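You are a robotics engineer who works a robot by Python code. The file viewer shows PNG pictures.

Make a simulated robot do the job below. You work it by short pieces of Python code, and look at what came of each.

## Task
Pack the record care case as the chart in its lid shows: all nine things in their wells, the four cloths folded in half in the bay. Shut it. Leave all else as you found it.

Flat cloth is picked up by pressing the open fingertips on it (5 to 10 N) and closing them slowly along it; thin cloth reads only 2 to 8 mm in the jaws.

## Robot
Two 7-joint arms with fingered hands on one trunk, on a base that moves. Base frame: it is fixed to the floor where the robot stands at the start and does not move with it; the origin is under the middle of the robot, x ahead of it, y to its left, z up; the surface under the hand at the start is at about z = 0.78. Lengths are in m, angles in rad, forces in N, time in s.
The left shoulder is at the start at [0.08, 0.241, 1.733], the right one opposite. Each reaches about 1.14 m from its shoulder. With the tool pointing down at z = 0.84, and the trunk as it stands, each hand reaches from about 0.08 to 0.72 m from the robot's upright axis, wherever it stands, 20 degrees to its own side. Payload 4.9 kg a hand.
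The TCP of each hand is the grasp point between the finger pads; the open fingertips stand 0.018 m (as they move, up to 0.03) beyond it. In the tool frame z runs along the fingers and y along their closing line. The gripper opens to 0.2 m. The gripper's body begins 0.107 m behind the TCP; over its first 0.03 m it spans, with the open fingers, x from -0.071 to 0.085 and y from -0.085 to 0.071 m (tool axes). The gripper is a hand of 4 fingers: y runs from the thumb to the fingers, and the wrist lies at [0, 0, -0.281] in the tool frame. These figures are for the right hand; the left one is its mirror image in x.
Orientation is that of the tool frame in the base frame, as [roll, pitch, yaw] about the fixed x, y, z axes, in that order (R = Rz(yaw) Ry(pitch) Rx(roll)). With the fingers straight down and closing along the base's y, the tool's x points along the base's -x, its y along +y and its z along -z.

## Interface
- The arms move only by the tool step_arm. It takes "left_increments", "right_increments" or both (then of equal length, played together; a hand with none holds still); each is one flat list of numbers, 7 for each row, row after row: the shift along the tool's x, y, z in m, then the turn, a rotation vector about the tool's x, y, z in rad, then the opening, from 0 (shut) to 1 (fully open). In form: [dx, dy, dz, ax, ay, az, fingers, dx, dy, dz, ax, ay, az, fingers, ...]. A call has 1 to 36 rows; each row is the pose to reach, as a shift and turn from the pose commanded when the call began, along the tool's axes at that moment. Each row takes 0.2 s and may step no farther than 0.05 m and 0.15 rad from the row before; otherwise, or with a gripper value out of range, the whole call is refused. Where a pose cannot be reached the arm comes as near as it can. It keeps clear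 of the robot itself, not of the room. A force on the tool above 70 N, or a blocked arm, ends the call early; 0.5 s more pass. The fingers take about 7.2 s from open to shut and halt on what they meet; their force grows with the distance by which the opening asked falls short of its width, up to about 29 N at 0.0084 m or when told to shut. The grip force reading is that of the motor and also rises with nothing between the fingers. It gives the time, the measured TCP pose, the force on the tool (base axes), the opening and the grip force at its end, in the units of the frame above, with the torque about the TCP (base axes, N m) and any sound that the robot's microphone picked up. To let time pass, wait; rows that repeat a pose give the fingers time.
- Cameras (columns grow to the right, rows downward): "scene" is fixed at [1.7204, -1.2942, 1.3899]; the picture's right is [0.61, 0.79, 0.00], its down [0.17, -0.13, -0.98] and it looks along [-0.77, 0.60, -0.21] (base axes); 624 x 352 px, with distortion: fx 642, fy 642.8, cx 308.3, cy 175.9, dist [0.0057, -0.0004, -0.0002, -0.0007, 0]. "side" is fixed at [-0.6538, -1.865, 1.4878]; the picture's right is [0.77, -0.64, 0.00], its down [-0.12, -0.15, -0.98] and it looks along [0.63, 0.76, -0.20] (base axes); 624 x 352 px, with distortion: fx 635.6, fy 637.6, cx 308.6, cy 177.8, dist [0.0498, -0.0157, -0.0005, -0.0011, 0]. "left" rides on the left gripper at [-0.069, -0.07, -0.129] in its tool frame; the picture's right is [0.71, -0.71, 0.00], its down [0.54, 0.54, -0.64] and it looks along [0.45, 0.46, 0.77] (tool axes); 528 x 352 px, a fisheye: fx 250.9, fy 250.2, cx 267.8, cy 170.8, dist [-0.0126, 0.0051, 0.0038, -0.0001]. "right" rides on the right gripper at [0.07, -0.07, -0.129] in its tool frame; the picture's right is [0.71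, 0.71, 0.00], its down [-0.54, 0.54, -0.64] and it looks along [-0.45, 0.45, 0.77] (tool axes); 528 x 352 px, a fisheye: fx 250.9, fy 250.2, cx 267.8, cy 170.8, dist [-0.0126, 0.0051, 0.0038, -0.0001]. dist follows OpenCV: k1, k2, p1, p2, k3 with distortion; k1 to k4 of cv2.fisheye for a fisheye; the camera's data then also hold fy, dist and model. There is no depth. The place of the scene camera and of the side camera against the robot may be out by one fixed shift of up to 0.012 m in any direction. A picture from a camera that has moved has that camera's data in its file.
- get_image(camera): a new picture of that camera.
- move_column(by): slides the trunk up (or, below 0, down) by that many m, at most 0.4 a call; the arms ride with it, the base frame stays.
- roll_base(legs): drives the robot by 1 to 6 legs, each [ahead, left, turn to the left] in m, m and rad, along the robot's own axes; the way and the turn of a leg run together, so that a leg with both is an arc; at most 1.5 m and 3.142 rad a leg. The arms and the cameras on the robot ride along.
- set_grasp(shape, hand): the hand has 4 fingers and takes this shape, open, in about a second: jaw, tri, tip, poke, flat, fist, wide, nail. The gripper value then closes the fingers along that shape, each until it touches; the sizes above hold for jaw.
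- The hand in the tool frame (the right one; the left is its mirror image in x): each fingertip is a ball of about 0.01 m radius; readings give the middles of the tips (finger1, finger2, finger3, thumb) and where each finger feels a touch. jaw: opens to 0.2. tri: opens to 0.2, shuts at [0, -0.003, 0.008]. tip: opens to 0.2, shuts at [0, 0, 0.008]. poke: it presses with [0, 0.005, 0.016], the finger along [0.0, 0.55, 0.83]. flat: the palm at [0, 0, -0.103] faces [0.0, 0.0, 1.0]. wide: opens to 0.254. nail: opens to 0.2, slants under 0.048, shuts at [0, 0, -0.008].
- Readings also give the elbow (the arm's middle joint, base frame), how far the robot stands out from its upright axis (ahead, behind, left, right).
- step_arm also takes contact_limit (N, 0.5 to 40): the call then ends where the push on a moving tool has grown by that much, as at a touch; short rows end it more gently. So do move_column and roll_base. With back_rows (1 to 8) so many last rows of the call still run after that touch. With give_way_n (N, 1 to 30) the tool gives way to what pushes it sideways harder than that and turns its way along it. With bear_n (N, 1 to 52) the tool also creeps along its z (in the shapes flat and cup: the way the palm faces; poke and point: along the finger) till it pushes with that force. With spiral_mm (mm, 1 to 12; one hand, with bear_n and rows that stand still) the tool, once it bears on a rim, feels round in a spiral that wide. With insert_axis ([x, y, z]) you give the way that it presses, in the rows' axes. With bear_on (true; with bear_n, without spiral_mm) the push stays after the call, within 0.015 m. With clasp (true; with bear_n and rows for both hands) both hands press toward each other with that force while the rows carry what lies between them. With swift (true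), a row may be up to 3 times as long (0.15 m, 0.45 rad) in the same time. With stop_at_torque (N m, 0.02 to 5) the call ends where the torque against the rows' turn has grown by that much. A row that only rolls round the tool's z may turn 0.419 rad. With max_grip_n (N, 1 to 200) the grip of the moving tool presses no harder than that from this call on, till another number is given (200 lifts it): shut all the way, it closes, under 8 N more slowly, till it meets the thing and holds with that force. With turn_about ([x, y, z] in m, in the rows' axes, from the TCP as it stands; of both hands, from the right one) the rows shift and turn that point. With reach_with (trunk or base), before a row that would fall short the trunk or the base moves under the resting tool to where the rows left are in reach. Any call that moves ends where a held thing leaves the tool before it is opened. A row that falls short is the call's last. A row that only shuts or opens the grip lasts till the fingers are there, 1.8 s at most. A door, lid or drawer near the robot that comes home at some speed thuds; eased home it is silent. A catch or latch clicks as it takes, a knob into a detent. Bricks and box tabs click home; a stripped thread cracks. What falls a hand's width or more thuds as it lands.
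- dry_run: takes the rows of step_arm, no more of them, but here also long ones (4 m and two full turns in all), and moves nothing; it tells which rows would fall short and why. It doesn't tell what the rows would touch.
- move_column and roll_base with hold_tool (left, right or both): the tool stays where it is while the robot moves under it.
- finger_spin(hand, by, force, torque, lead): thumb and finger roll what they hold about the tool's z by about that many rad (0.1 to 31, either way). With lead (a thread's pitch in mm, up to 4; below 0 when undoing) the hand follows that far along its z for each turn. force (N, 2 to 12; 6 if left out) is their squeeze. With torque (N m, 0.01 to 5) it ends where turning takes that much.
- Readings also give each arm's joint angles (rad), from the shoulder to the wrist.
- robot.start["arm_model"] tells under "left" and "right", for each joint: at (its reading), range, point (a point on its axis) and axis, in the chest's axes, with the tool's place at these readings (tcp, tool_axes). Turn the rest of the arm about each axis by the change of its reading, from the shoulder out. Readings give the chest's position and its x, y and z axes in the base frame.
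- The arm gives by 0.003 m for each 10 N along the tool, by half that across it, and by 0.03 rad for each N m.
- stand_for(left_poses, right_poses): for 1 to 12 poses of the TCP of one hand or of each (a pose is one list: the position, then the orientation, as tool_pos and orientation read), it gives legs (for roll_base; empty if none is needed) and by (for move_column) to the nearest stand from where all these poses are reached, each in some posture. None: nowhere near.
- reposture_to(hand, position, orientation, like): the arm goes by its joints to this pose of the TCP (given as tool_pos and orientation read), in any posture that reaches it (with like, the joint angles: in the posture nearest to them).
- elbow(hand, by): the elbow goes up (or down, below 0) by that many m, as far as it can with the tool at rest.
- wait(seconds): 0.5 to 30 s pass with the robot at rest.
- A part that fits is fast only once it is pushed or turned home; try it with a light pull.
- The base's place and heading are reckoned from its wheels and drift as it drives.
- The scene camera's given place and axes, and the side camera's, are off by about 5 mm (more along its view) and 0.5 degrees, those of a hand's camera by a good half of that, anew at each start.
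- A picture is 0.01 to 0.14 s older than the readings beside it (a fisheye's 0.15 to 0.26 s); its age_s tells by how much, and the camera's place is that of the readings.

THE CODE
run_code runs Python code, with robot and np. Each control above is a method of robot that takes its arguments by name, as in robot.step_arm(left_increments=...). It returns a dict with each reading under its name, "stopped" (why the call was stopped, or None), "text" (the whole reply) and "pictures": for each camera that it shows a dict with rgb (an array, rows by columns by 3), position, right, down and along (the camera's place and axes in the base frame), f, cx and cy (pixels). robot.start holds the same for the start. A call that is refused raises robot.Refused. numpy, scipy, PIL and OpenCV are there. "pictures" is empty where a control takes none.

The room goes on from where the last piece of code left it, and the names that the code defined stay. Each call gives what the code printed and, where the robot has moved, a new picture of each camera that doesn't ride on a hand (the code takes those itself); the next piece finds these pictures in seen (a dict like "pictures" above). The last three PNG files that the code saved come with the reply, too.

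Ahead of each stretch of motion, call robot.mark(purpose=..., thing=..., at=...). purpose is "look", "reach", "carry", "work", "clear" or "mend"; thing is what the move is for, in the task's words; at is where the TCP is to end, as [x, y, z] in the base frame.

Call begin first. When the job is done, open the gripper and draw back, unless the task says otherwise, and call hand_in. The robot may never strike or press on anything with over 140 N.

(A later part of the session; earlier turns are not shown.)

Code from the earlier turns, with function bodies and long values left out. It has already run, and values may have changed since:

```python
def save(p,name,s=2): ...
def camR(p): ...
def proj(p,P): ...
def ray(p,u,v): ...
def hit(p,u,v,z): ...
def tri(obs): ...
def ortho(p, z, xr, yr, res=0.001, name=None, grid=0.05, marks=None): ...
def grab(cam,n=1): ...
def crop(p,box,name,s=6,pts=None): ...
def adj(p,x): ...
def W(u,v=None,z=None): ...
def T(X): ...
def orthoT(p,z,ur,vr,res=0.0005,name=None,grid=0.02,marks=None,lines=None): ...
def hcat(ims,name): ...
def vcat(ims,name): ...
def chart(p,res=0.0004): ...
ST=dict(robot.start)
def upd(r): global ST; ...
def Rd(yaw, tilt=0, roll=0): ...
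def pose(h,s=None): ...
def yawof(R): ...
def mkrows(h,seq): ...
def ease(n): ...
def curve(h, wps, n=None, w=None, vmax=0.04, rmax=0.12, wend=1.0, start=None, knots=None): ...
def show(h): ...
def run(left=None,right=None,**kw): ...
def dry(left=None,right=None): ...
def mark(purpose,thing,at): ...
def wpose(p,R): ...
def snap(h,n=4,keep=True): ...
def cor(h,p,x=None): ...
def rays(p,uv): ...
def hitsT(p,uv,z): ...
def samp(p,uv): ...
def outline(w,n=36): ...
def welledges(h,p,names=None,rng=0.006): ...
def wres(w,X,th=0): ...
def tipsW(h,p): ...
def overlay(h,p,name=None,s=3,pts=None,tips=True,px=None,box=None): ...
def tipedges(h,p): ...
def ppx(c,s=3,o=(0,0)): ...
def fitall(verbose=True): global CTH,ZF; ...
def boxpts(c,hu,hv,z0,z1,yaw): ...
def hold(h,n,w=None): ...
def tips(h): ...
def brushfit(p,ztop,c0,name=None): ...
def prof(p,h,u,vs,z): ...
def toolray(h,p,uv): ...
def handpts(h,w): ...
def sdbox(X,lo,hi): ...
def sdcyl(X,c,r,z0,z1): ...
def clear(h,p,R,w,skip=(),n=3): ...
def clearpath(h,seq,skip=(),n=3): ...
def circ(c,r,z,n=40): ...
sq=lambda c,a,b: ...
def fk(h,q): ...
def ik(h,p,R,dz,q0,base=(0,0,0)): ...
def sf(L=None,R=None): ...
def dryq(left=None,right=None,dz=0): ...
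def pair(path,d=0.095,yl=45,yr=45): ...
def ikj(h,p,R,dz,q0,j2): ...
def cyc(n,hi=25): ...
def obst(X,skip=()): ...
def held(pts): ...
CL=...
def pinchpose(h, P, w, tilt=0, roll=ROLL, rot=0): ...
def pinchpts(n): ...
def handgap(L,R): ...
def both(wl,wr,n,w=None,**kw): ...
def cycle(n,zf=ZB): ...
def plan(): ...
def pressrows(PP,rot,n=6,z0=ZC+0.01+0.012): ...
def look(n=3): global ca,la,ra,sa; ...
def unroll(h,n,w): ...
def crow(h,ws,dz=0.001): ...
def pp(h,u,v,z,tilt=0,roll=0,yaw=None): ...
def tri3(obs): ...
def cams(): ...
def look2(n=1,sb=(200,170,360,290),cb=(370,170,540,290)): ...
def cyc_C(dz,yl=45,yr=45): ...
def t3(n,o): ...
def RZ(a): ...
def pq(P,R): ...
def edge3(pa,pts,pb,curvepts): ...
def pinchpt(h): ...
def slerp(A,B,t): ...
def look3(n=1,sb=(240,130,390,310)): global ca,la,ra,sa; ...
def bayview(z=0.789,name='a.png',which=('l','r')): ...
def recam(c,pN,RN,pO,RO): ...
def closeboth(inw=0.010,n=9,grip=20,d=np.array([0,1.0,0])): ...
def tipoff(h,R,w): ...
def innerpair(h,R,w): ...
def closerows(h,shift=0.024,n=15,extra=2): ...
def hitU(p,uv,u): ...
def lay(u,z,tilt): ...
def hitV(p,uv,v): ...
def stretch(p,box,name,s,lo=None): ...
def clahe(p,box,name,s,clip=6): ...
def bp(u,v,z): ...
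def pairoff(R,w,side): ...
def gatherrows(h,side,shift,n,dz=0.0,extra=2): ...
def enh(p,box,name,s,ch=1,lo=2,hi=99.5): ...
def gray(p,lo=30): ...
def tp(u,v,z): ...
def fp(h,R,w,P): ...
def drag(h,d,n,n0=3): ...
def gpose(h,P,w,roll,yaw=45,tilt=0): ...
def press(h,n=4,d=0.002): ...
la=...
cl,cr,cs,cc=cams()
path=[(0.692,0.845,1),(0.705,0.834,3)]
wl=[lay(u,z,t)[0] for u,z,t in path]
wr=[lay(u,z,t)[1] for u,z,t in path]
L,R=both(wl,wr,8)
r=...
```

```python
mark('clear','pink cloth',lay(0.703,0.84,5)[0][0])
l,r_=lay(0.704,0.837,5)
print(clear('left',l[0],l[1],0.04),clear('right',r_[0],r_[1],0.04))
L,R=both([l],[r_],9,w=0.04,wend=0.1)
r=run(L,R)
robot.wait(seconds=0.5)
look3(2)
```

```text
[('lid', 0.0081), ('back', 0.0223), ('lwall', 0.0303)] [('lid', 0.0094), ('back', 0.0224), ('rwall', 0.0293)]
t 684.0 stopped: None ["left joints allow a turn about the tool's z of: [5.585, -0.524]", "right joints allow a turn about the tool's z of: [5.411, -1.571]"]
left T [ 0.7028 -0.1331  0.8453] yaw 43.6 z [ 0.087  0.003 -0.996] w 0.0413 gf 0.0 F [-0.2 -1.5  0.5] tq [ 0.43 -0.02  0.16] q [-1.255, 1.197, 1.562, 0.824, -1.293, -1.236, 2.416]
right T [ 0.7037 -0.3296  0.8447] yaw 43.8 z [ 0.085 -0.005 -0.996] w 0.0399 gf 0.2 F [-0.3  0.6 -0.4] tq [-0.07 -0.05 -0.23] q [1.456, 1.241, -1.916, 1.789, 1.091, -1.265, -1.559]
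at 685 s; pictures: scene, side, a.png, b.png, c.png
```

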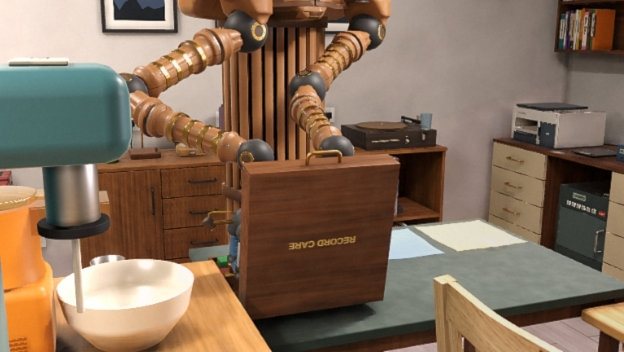

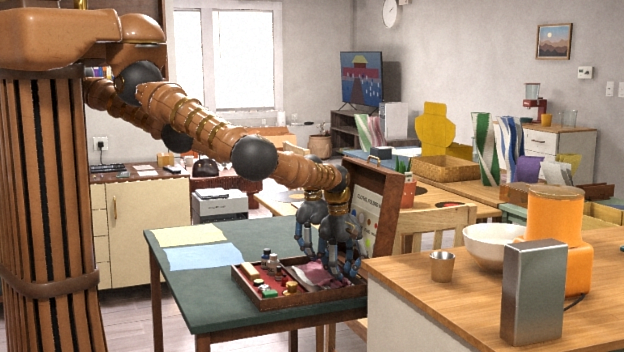

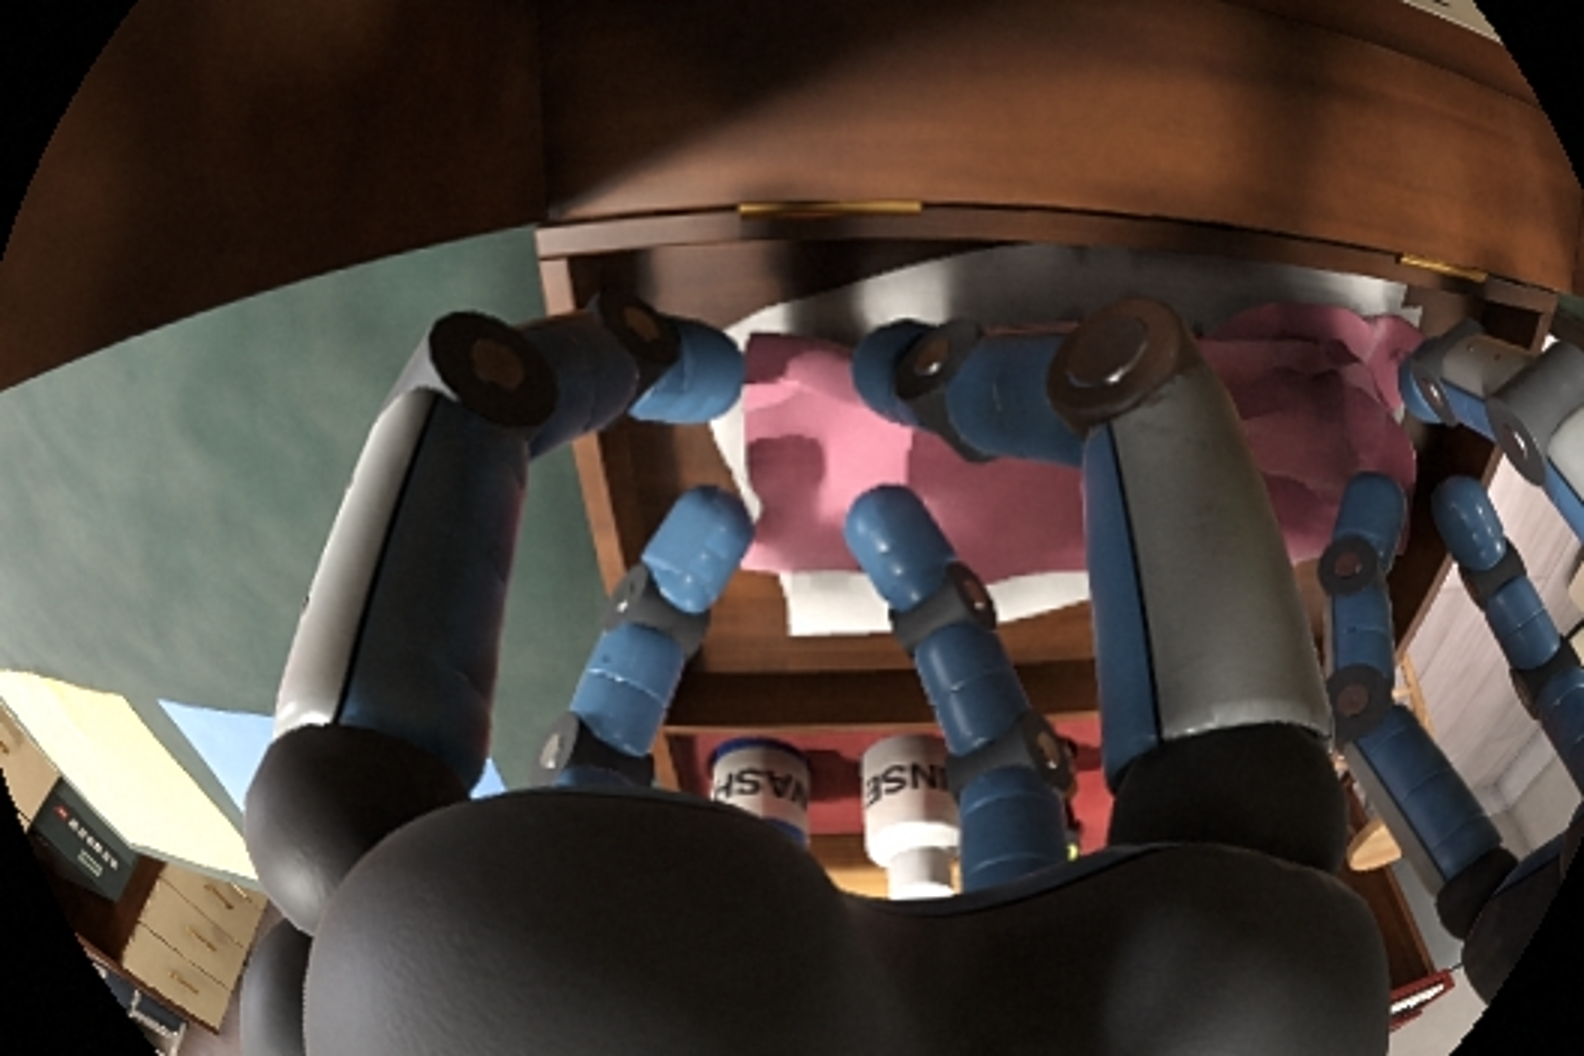

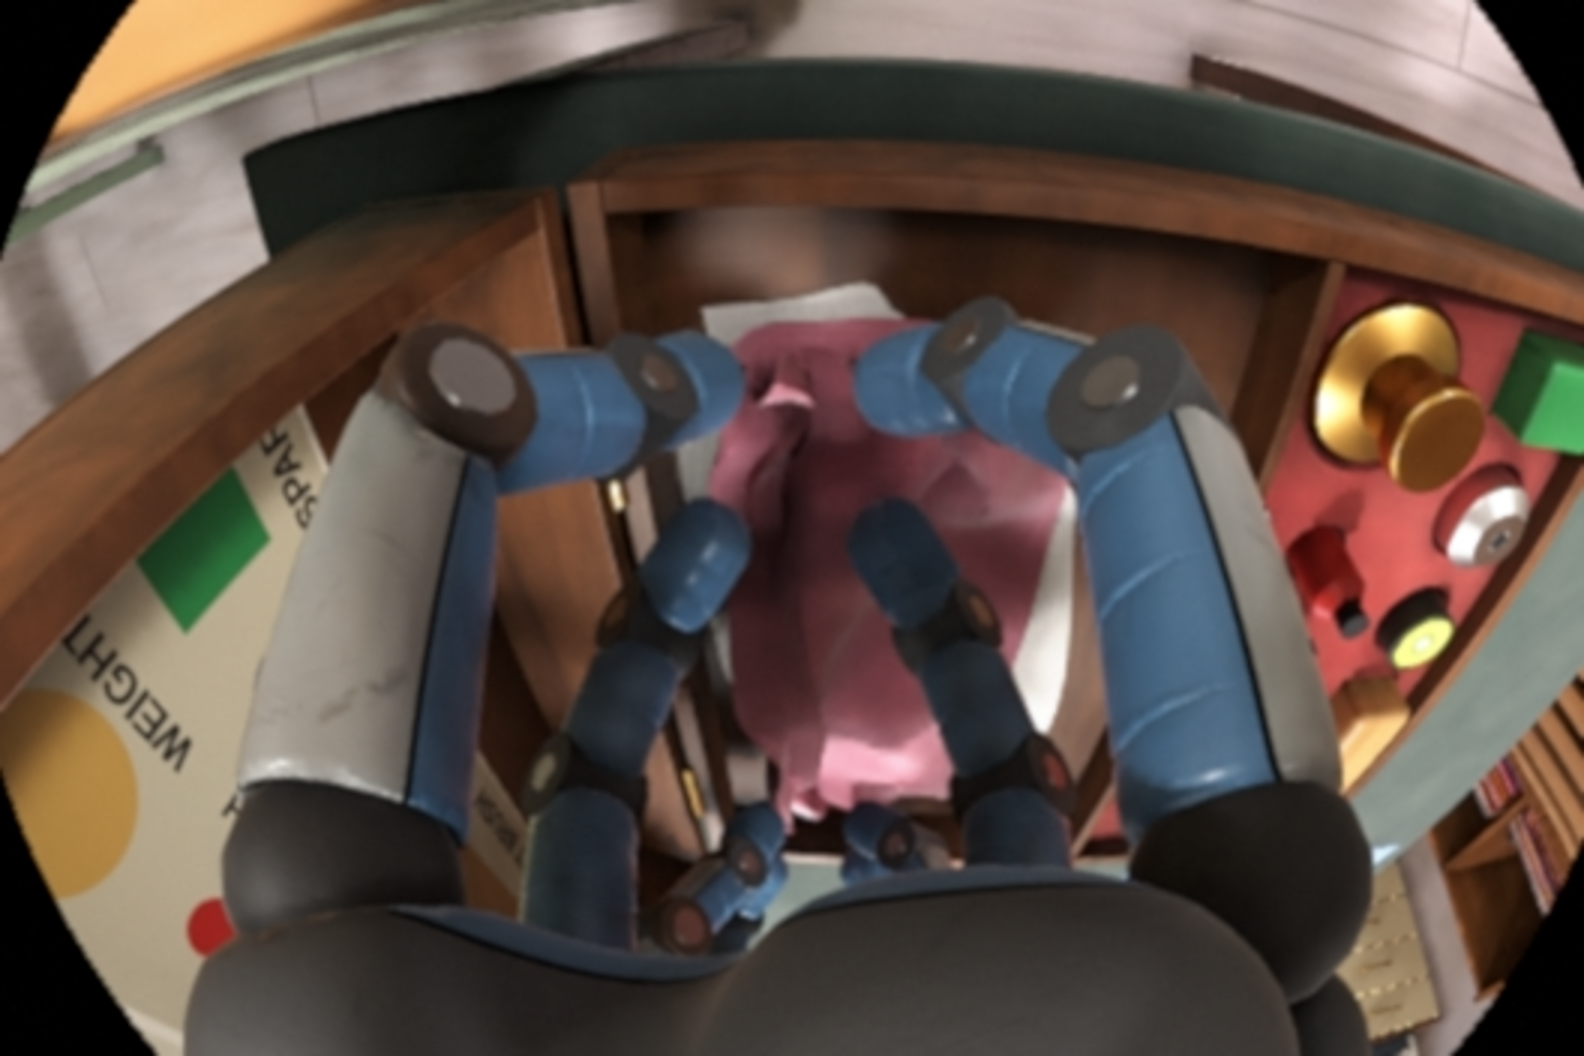

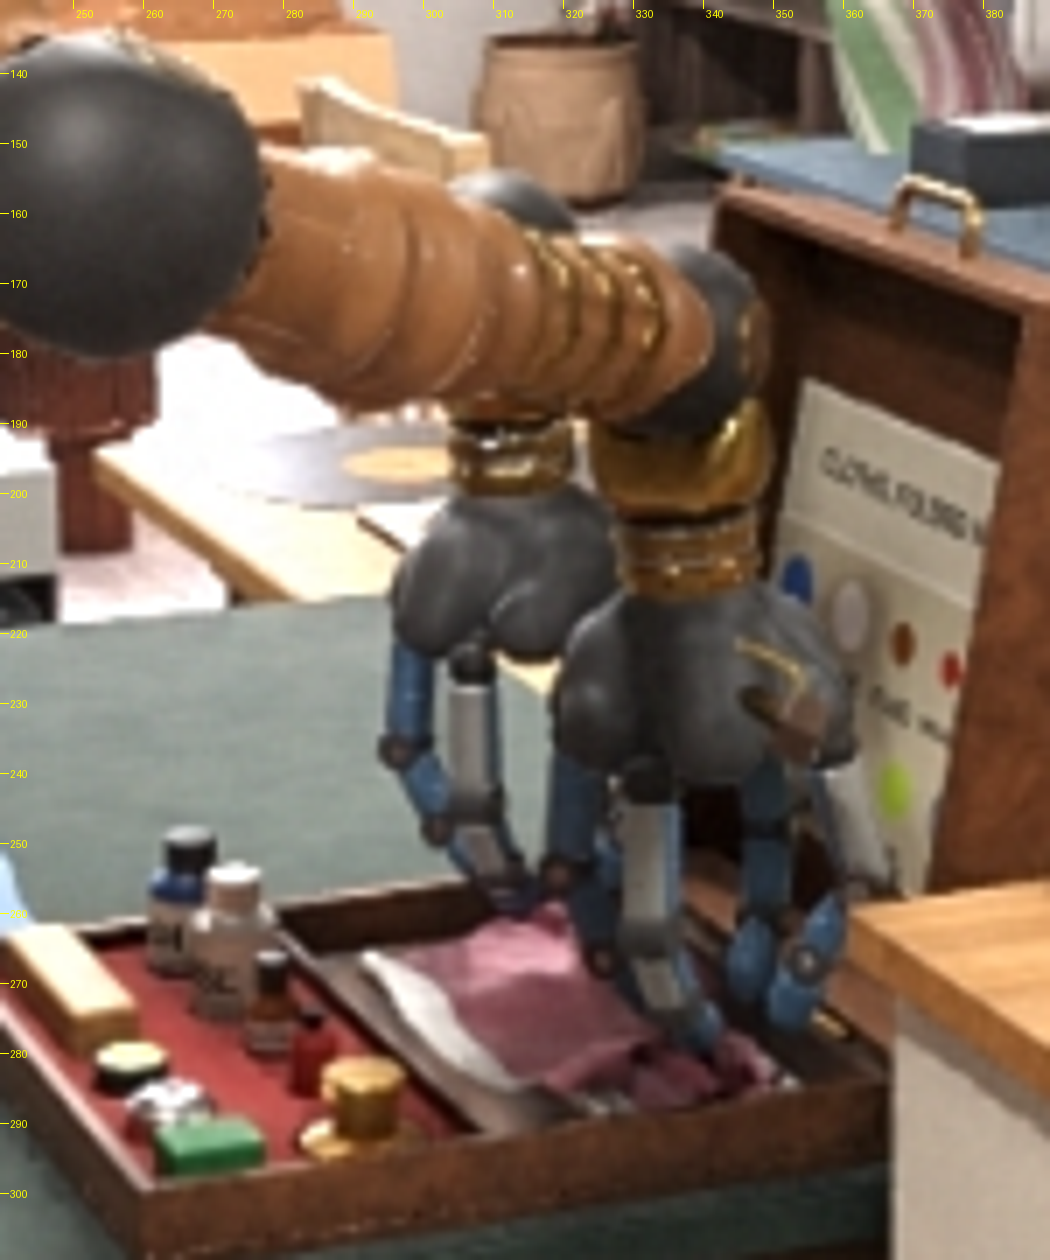

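```python
wl=[lay(0.695,0.875,5)[0],pp('left',0.655,-0.10,0.955,3,0,44)]
wr=[lay(0.695,0.875,5)[1],pp('right',0.655,-0.315,0.955,3,0,44)]
L,R=both(wl,wr,12)
for i in range(len(L)):
    w=0.04 if i<5 else min(0.09,0.04+0.008*(i-4))
    L[i]=(L[i][0],L[i][1],w/0.2); R[i]=(R[i][0],R[i][1],w/0.2)
clearpath('left',L); clearpath('right',R); print(handgap(L,R))
r=dry(L,R)
if 'every row is in reach' in r['text']:
    mark('clear','pink cloth',wl[-1][0])
    r=run(L,R)
    robot.wait(seconds=0.5)
    look3(3)
    bayview(0.805,'c.png')
```

```text
clear [('lid', (0.0105, 0)), ('back', (0.0276, 0)), ('lwall', (0.0336, 0))]
clear [('lid', (0.0108, 0)), ('back', (0.0264, 0)), ('counter', (0.0306, 0))]
(0.0659, 6)
every row is in reach
left fingertips at the last pose, as now bent (base frame): [[0.619, -0.284, 0.956], [0.579, -0.27, 0.953], [0.565, -0.31, 0.953], [0.605, -0.324, 0.956]]
right fingertips at the last pose, as now bent (base frame): [[0.498, -0.515, 0.954], [0.512, -0.475, 0.954], [0.552, -0.489, 0.956], [0.538, -0.529, 0.956]]
t 687.4 stopped: None ["left joints allow a turn about the tool's z of: [6.283, -0.175]", "right joints allow a turn about the tool's z of: [4.712, -1.571]"]
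left T [ 0.6546 -0.0995  0.9625] yaw 43.8 z [ 0.059  0.003 -0.998] w 0.0896 gf 0.0 F [-0.4  0.3  0.7] tq [-0.02 -0.03 -0.03] q [-1.45, 1.306, 1.569, 1.281, -1.307, -1.435, 2.178]
right T [ 0.6547 -0.3153  0.9633] yaw 44.1 z [ 0.048  0.    -0.999] w 0.0892 gf 0.0 F [-0.4  0.2  0.1] tq [ 0.    0.05 -0.06] q [1.524, 1.374, -1.806, 2.042, 1.244, -1.422, -1.463]
at 688 s; pictures: scene, side, a.png, b.png, c.png
```

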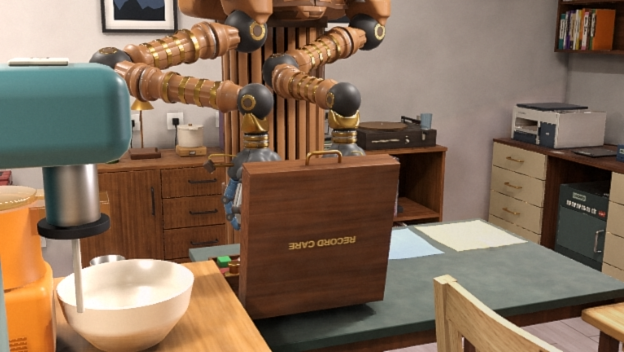

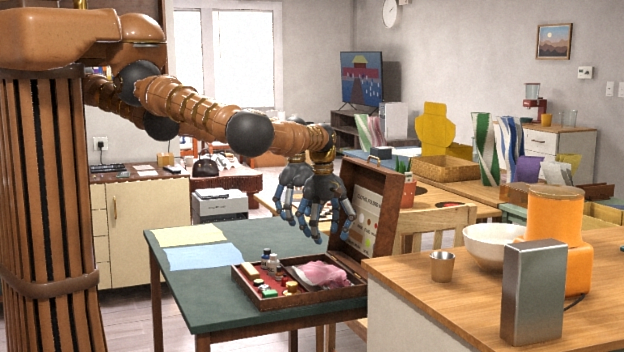

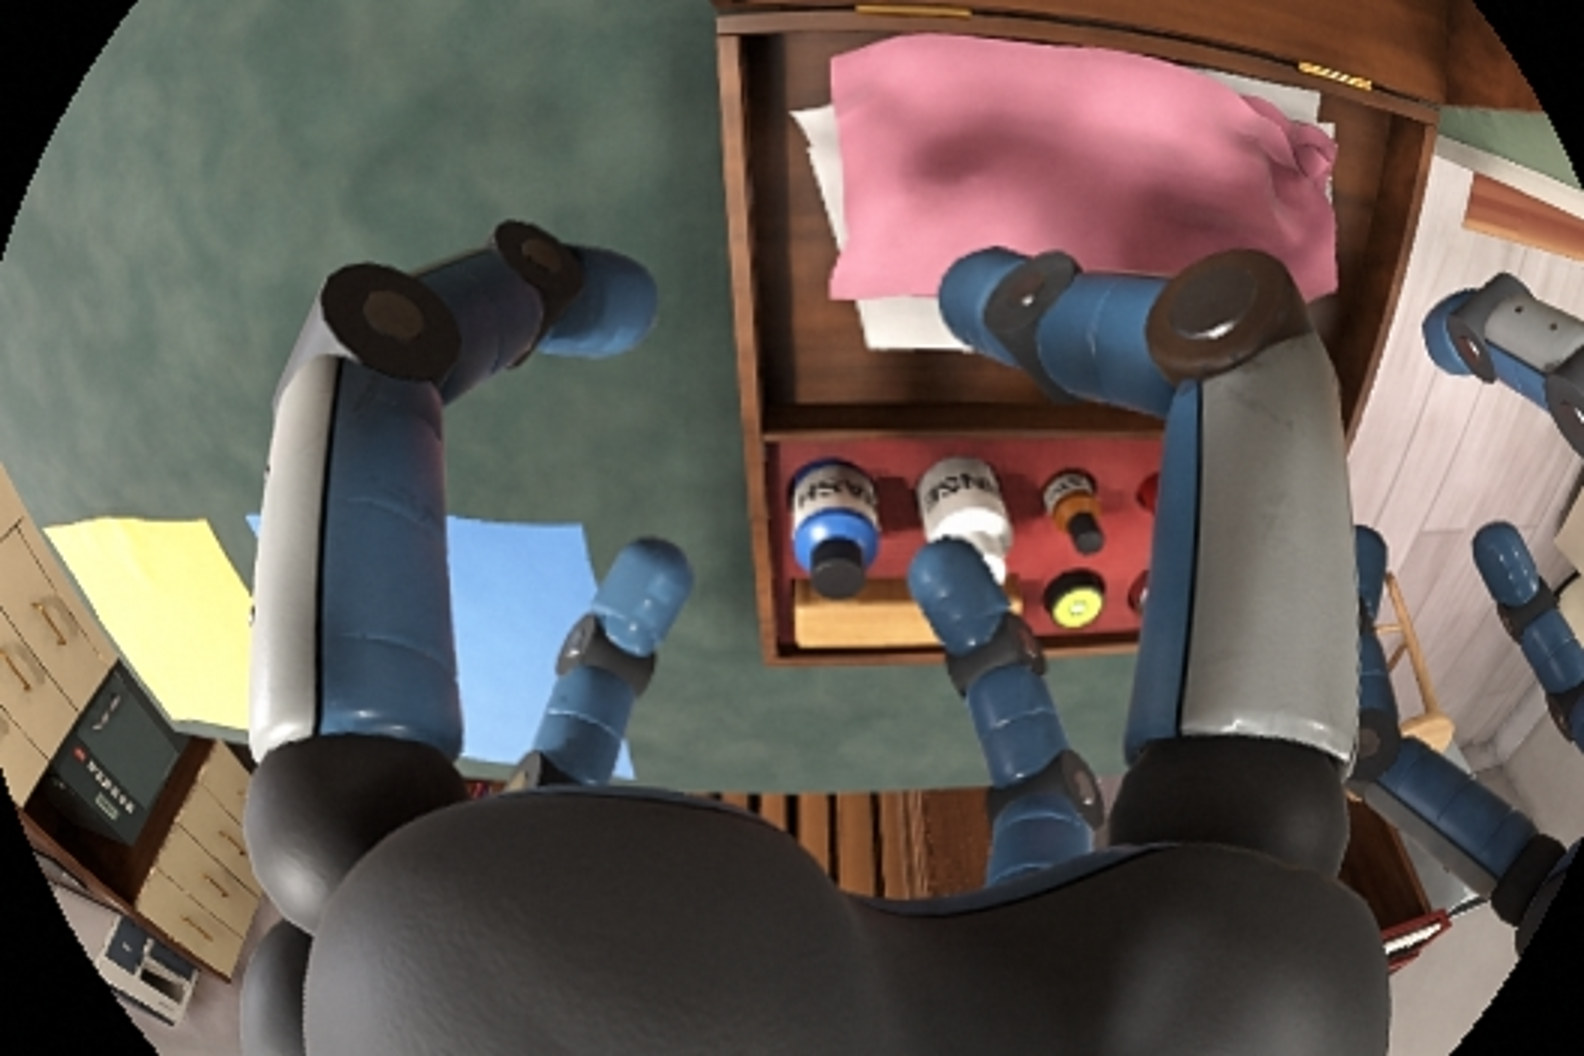

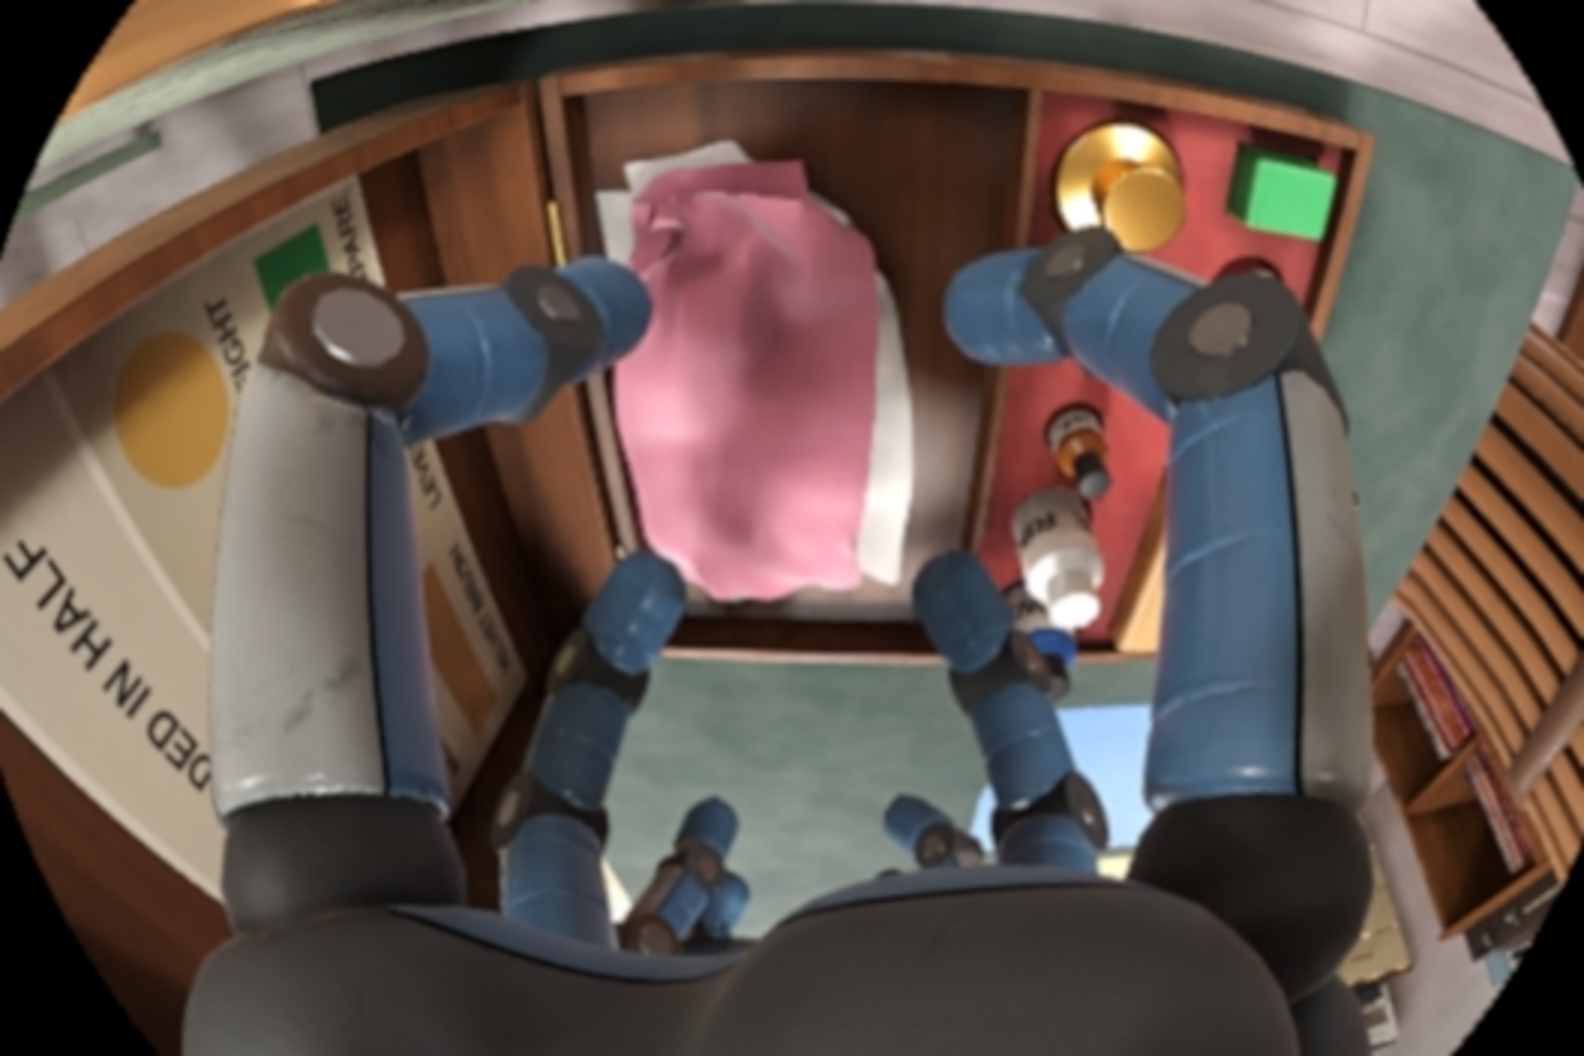

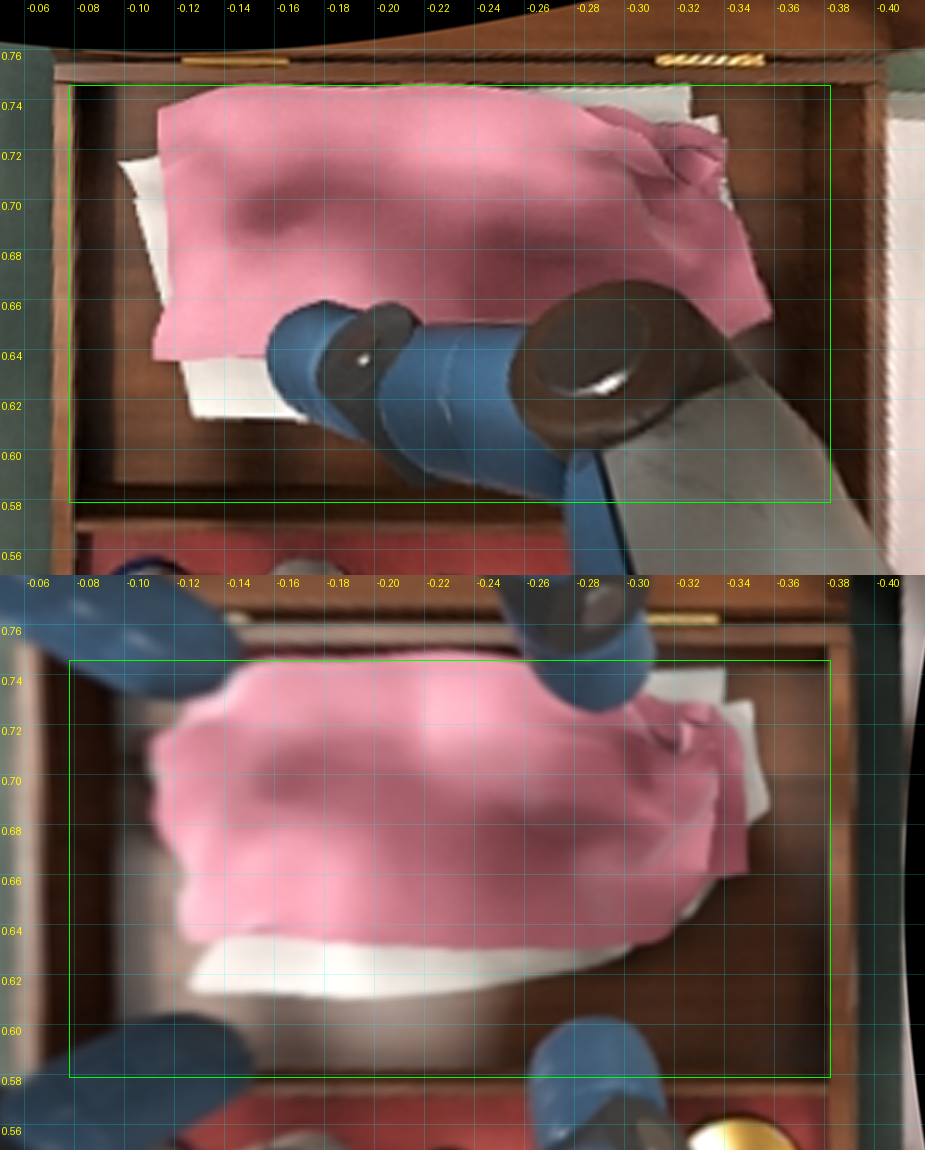

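```python
cl,cr,cs,cc=cams()
print(CL)
orthoT(cl,0.781,(0.22,0.56),(-0.02,0.62),0.0006,'a.png',marks=[(0.391,0.284),(0.3775,0.029),(0.382,0.569),(0.386,0.315)])
orthoT(cs,0.781,(0.22,0.56),(-0.02,0.62),0.0006,'b.png',marks=[(0.391,0.284),(0.3775,0.029),(0.382,0.569),(0.386,0.315)])
def ends(a,b,d):
    a=np.array(a);b=np.array(b); e=(b-a)/np.linalg.norm(b-a); return a+e*d,b-e*d
A,B=ends((0.391,0.284),(0.3775,0.029),0.028)
gl=gpose('left',(*A,0.792),0.115,6,42); gr=gpose('right',(*B,0.792),0.115,6,42)
print(gl[0],gr[0])
Ay,By=ends((0.382,0.569),(0.386,0.315),0.028)
yl=gpose('left',(*Ay,0.792),0.115,6,46); yr=gpose('right',(*By,0.792),0.115,6,46)
up=lambda g,d:(g[0]+[0,0,d],g[1])
for dz in (0,0.04,0.08,0.12):
    print(dz,'blue',dryq([up(gl,0.12),gl,pp('left',0.40,0.27,0.95,0,0,43)],[up(gr,0.12),gr,pp('right',0.40,0.045,0.95,0,0,43)],dz))
    print(dz,'yellow',dryq([up(yl,0.12),yl,pp('left',0.40,0.55,0.95,0,0,43)],[up(yr,0.12),yr,pp('right',0.40,0.33,0.95,0,0,43)],dz))
    print(dz,'bay',dryq([pp('left',0.62,-0.12,0.91,0,0,43),pp('left',0.70,-0.12,0.845,3,0,43)],[pp('right',0.62,-0.34,0.91,0,0,43),pp('right',0.70,-0.34,0.845,3,0,43)],dz))
print([ (k,v) for k,v in ST.items() if 'chest' in k or 'trunk' in k or 'elbow' in k])
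```

```text
{'white': ((0.668, 0.283), (0.672, 0.031)), 'pink': ((0.674, 0.568), (0.666, 0.315)), 'yellow': ((0.382, 0.569), (0.386, 0.315)), 'blue': ((0.391, 0.284), (0.3775, 0.029))}
[0.3920177  0.30260611 0.80493845] [0.3764823  0.01039389 0.80493845]
0 blue every row is in reach
0 yellow left hand would fall short: row 3 (row 3: the arm would meet the other arm; short by 0.071 m and 0.052 rad; another posture of the arm reaches the last pose; with reach_with the robot looks for a place from which the rows are in reach) | right hand would fall short: row 1 (row 1: the arm would meet the other arm; short by 0.074 m and 0.0 rad; the last pose is in reach with the trunk moved by -0.15 m; with reach_with the robot looks for a place from which the rows are in reach)
0 bay every row is in reach
0.04 blue every row is in reach
0.04 yellow left hand would fall short: row 3 (row 3: the arm would meet the other arm; short by 0.031 m and 0.017 rad; another posture of the arm reaches the last pose; with reach_with the robot looks for a place from which the rows are in reach) | right hand would fall short: row 3 (row 3: the arm would meet the other arm; short by 0.048 m and 0.035 rad; the last pose is in reach with the trunk moved by -0.25 m; with reach_with the robot looks for a place from which the rows are in reach)
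0.04 bay every row is in reach
0.08 blue every row is in reach
0.08 yellow right hand would fall short: row 3 (row 3: the arm would meet the other arm; short by 0.009 m and 0.0 rad; the last pose is in reach with the trunk moved by -0.3 m; with reach_with the robot looks for a place from which the rows are in reach)
0.08 bay every row is in reach
0.12 blue every row is in reach
0.12 yellow every row is in reach
0.12 bay left hand would fall short: row 2 (row 2: the arm is stretched; short by 0.006 m and 0.0 rad; the last pose is in reach with the trunk moved by -0.05 m; with reach_with the robot looks for a place from which the rows are in reach)
[('left_elbow', [0.173, -0.183, 1.287]), ('right_elbow', [0.141, -0.675, 1.307]), ('trunk travel left (down, up)', [-0.421, 0.419]), ('chest position', [0.0043, -0.0059, 1.4034]), ('chest axes', [[1.0, 0.0, -0.0031], [0.0, 1.0, 0.0042], [0.0031, -0.0042, 1.0]])]
at 688 s; pictures: scene, side, a.png, b.png
```

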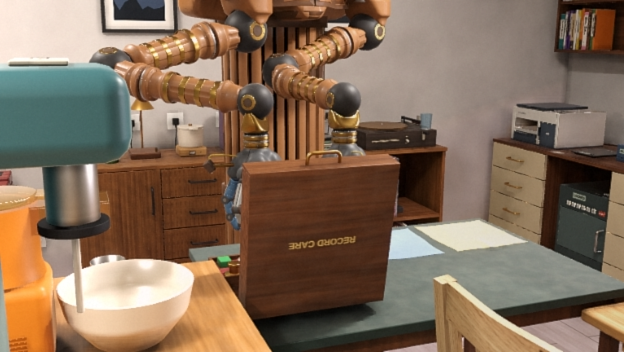

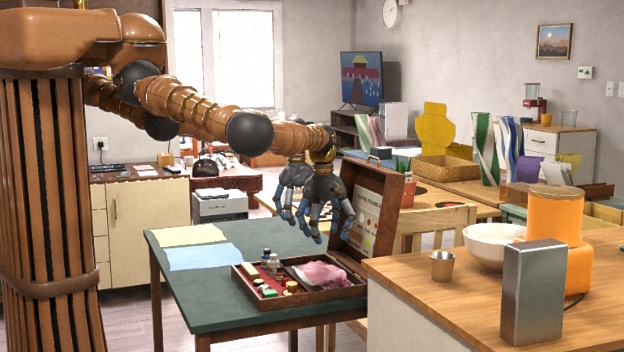

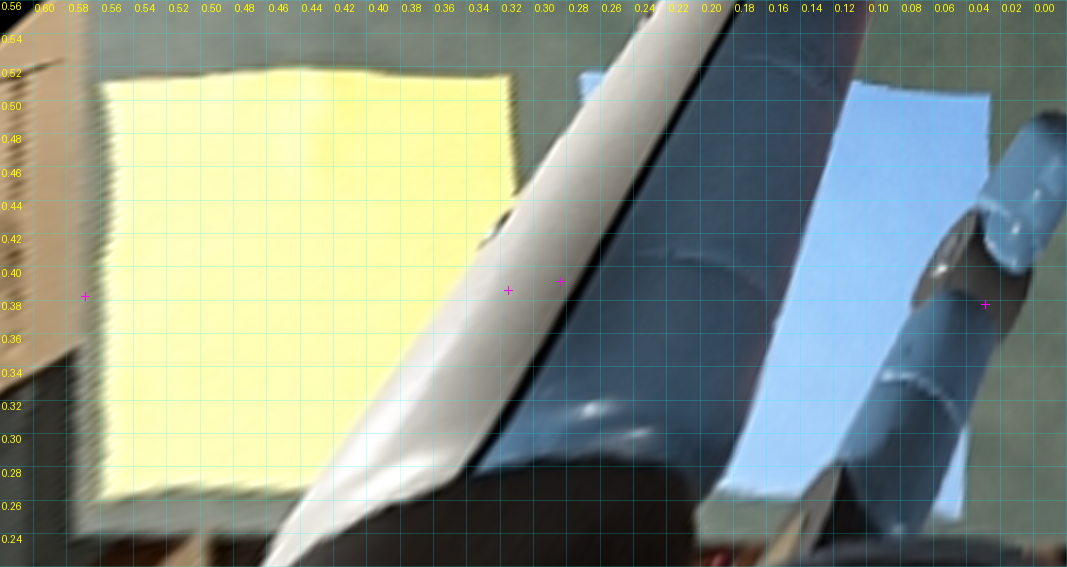

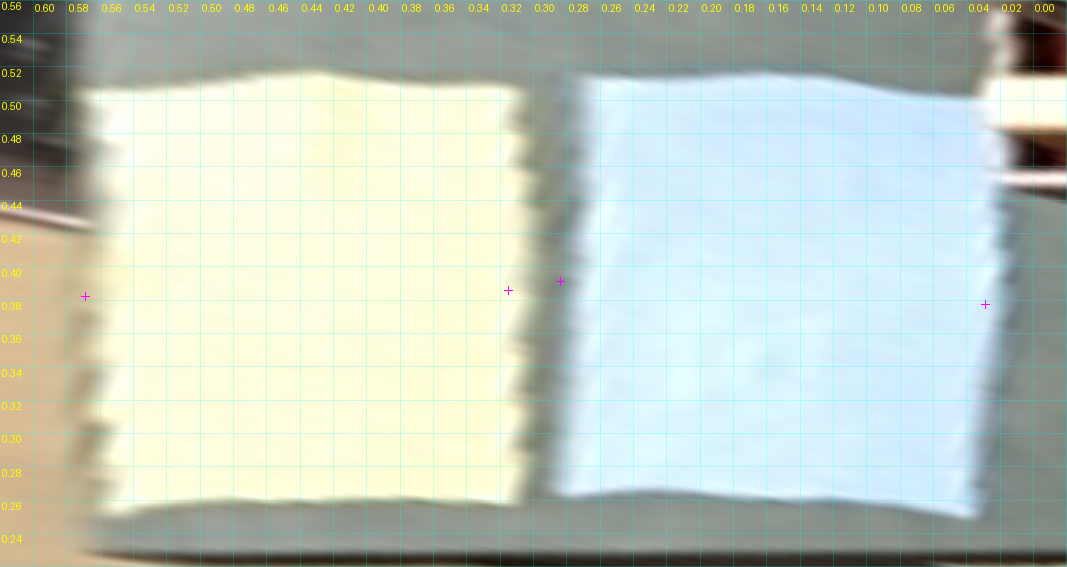

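```python
gl=gpose('left',(*A,0.792+0.035),0.115,6,42); gr=gpose('right',(*B,0.792+0.035),0.115,6,42)
wl=[(np.array([0.58,0.06,0.965]),None),(np.array([0.44,0.27,0.915]),None),gl]
wr=[(np.array([0.57,-0.185,0.965]),None),(np.array([0.425,-0.005,0.915]),None),gr]
L,R=both(wl,wr,20,w=0.115,wend=0.5,knots=[0,0.35,0.78,1])
clearpath('left',L); clearpath('right',R); print(handgap(L,R),len(L))
g2=gpose('right',(*B,0.791),0.115,6,42); print(clear('right',g2[0],g2[1],0.115))
r=dry(L,R)
if 'every row is in reach' in r['text']:
    mark('reach','blue cloth',gpose('left',(*A,0.792),0.115,6,42)[0])
    r=run(L,R)
    robot.wait(seconds=0.5)
    look3(2)
    cl,cr,cs,cc=cams()
    ims=[orthoT(c,0.781,(0.23,0.55),(-0.02,0.34),0.0005,marks=[tuple(A),tuple(B),(0.391,0.284),(0.3775,0.029)]) for c in (cl,cr)]
    hcat(ims,'c.png')
```

```text
clear [('lid', (0.0473, 0)), ('wash', (0.0915, 4)), ('rinse', (0.109, 0))]
clear [('front', (0.0275, 23)), ('lwall', (0.0275, 23)), ('foam', (0.0364, 23))]
(0.0698, 0) 24
[('front', 0.0157), ('lwall', 0.0157), ('foam', 0.0189)]
every row is in reach
left fingertips at the last pose, as now bent (base frame): [[0.515, 0.189, 0.836], [0.443, 0.217, 0.836], [0.415, 0.145, 0.828], [0.488, 0.117, 0.828]]
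right fingertips at the last pose, as now bent (base frame): [[0.312, -0.128, 0.834], [0.34, -0.056, 0.826], [0.413, -0.084, 0.827], [0.385, -0.157, 0.835]]
t 693.7 stopped: None ["left joints allow a turn about the tool's z of: [4.712, -0.175]", "right joints allow a turn about the tool's z of: [3.84, -3.142]"]
left T [0.3913 0.3016 0.8404] yaw 41.8 z [-0.007  0.099 -0.995] w 0.1148 gf 0.1 F [-0.9  0.9  1. ] tq [-0.13 -0.14  0.28] q [-1.522, 0.995, 2.007, 2.157, -0.913, -1.492, 1.225]
right T [0.3774 0.0116 0.8393] yaw 41.8 z [ 0.005 -0.103 -0.995] w 0.1137 gf 0.1 F [ 0.4 -0.2  1.3] tq [ 0.22  0.06 -0.06] q [0.815, 1.035, -2.138, 2.279, 0.841, -1.651, -0.358]
at 694 s; pictures: scene, side, a.png, b.png, c.png
```

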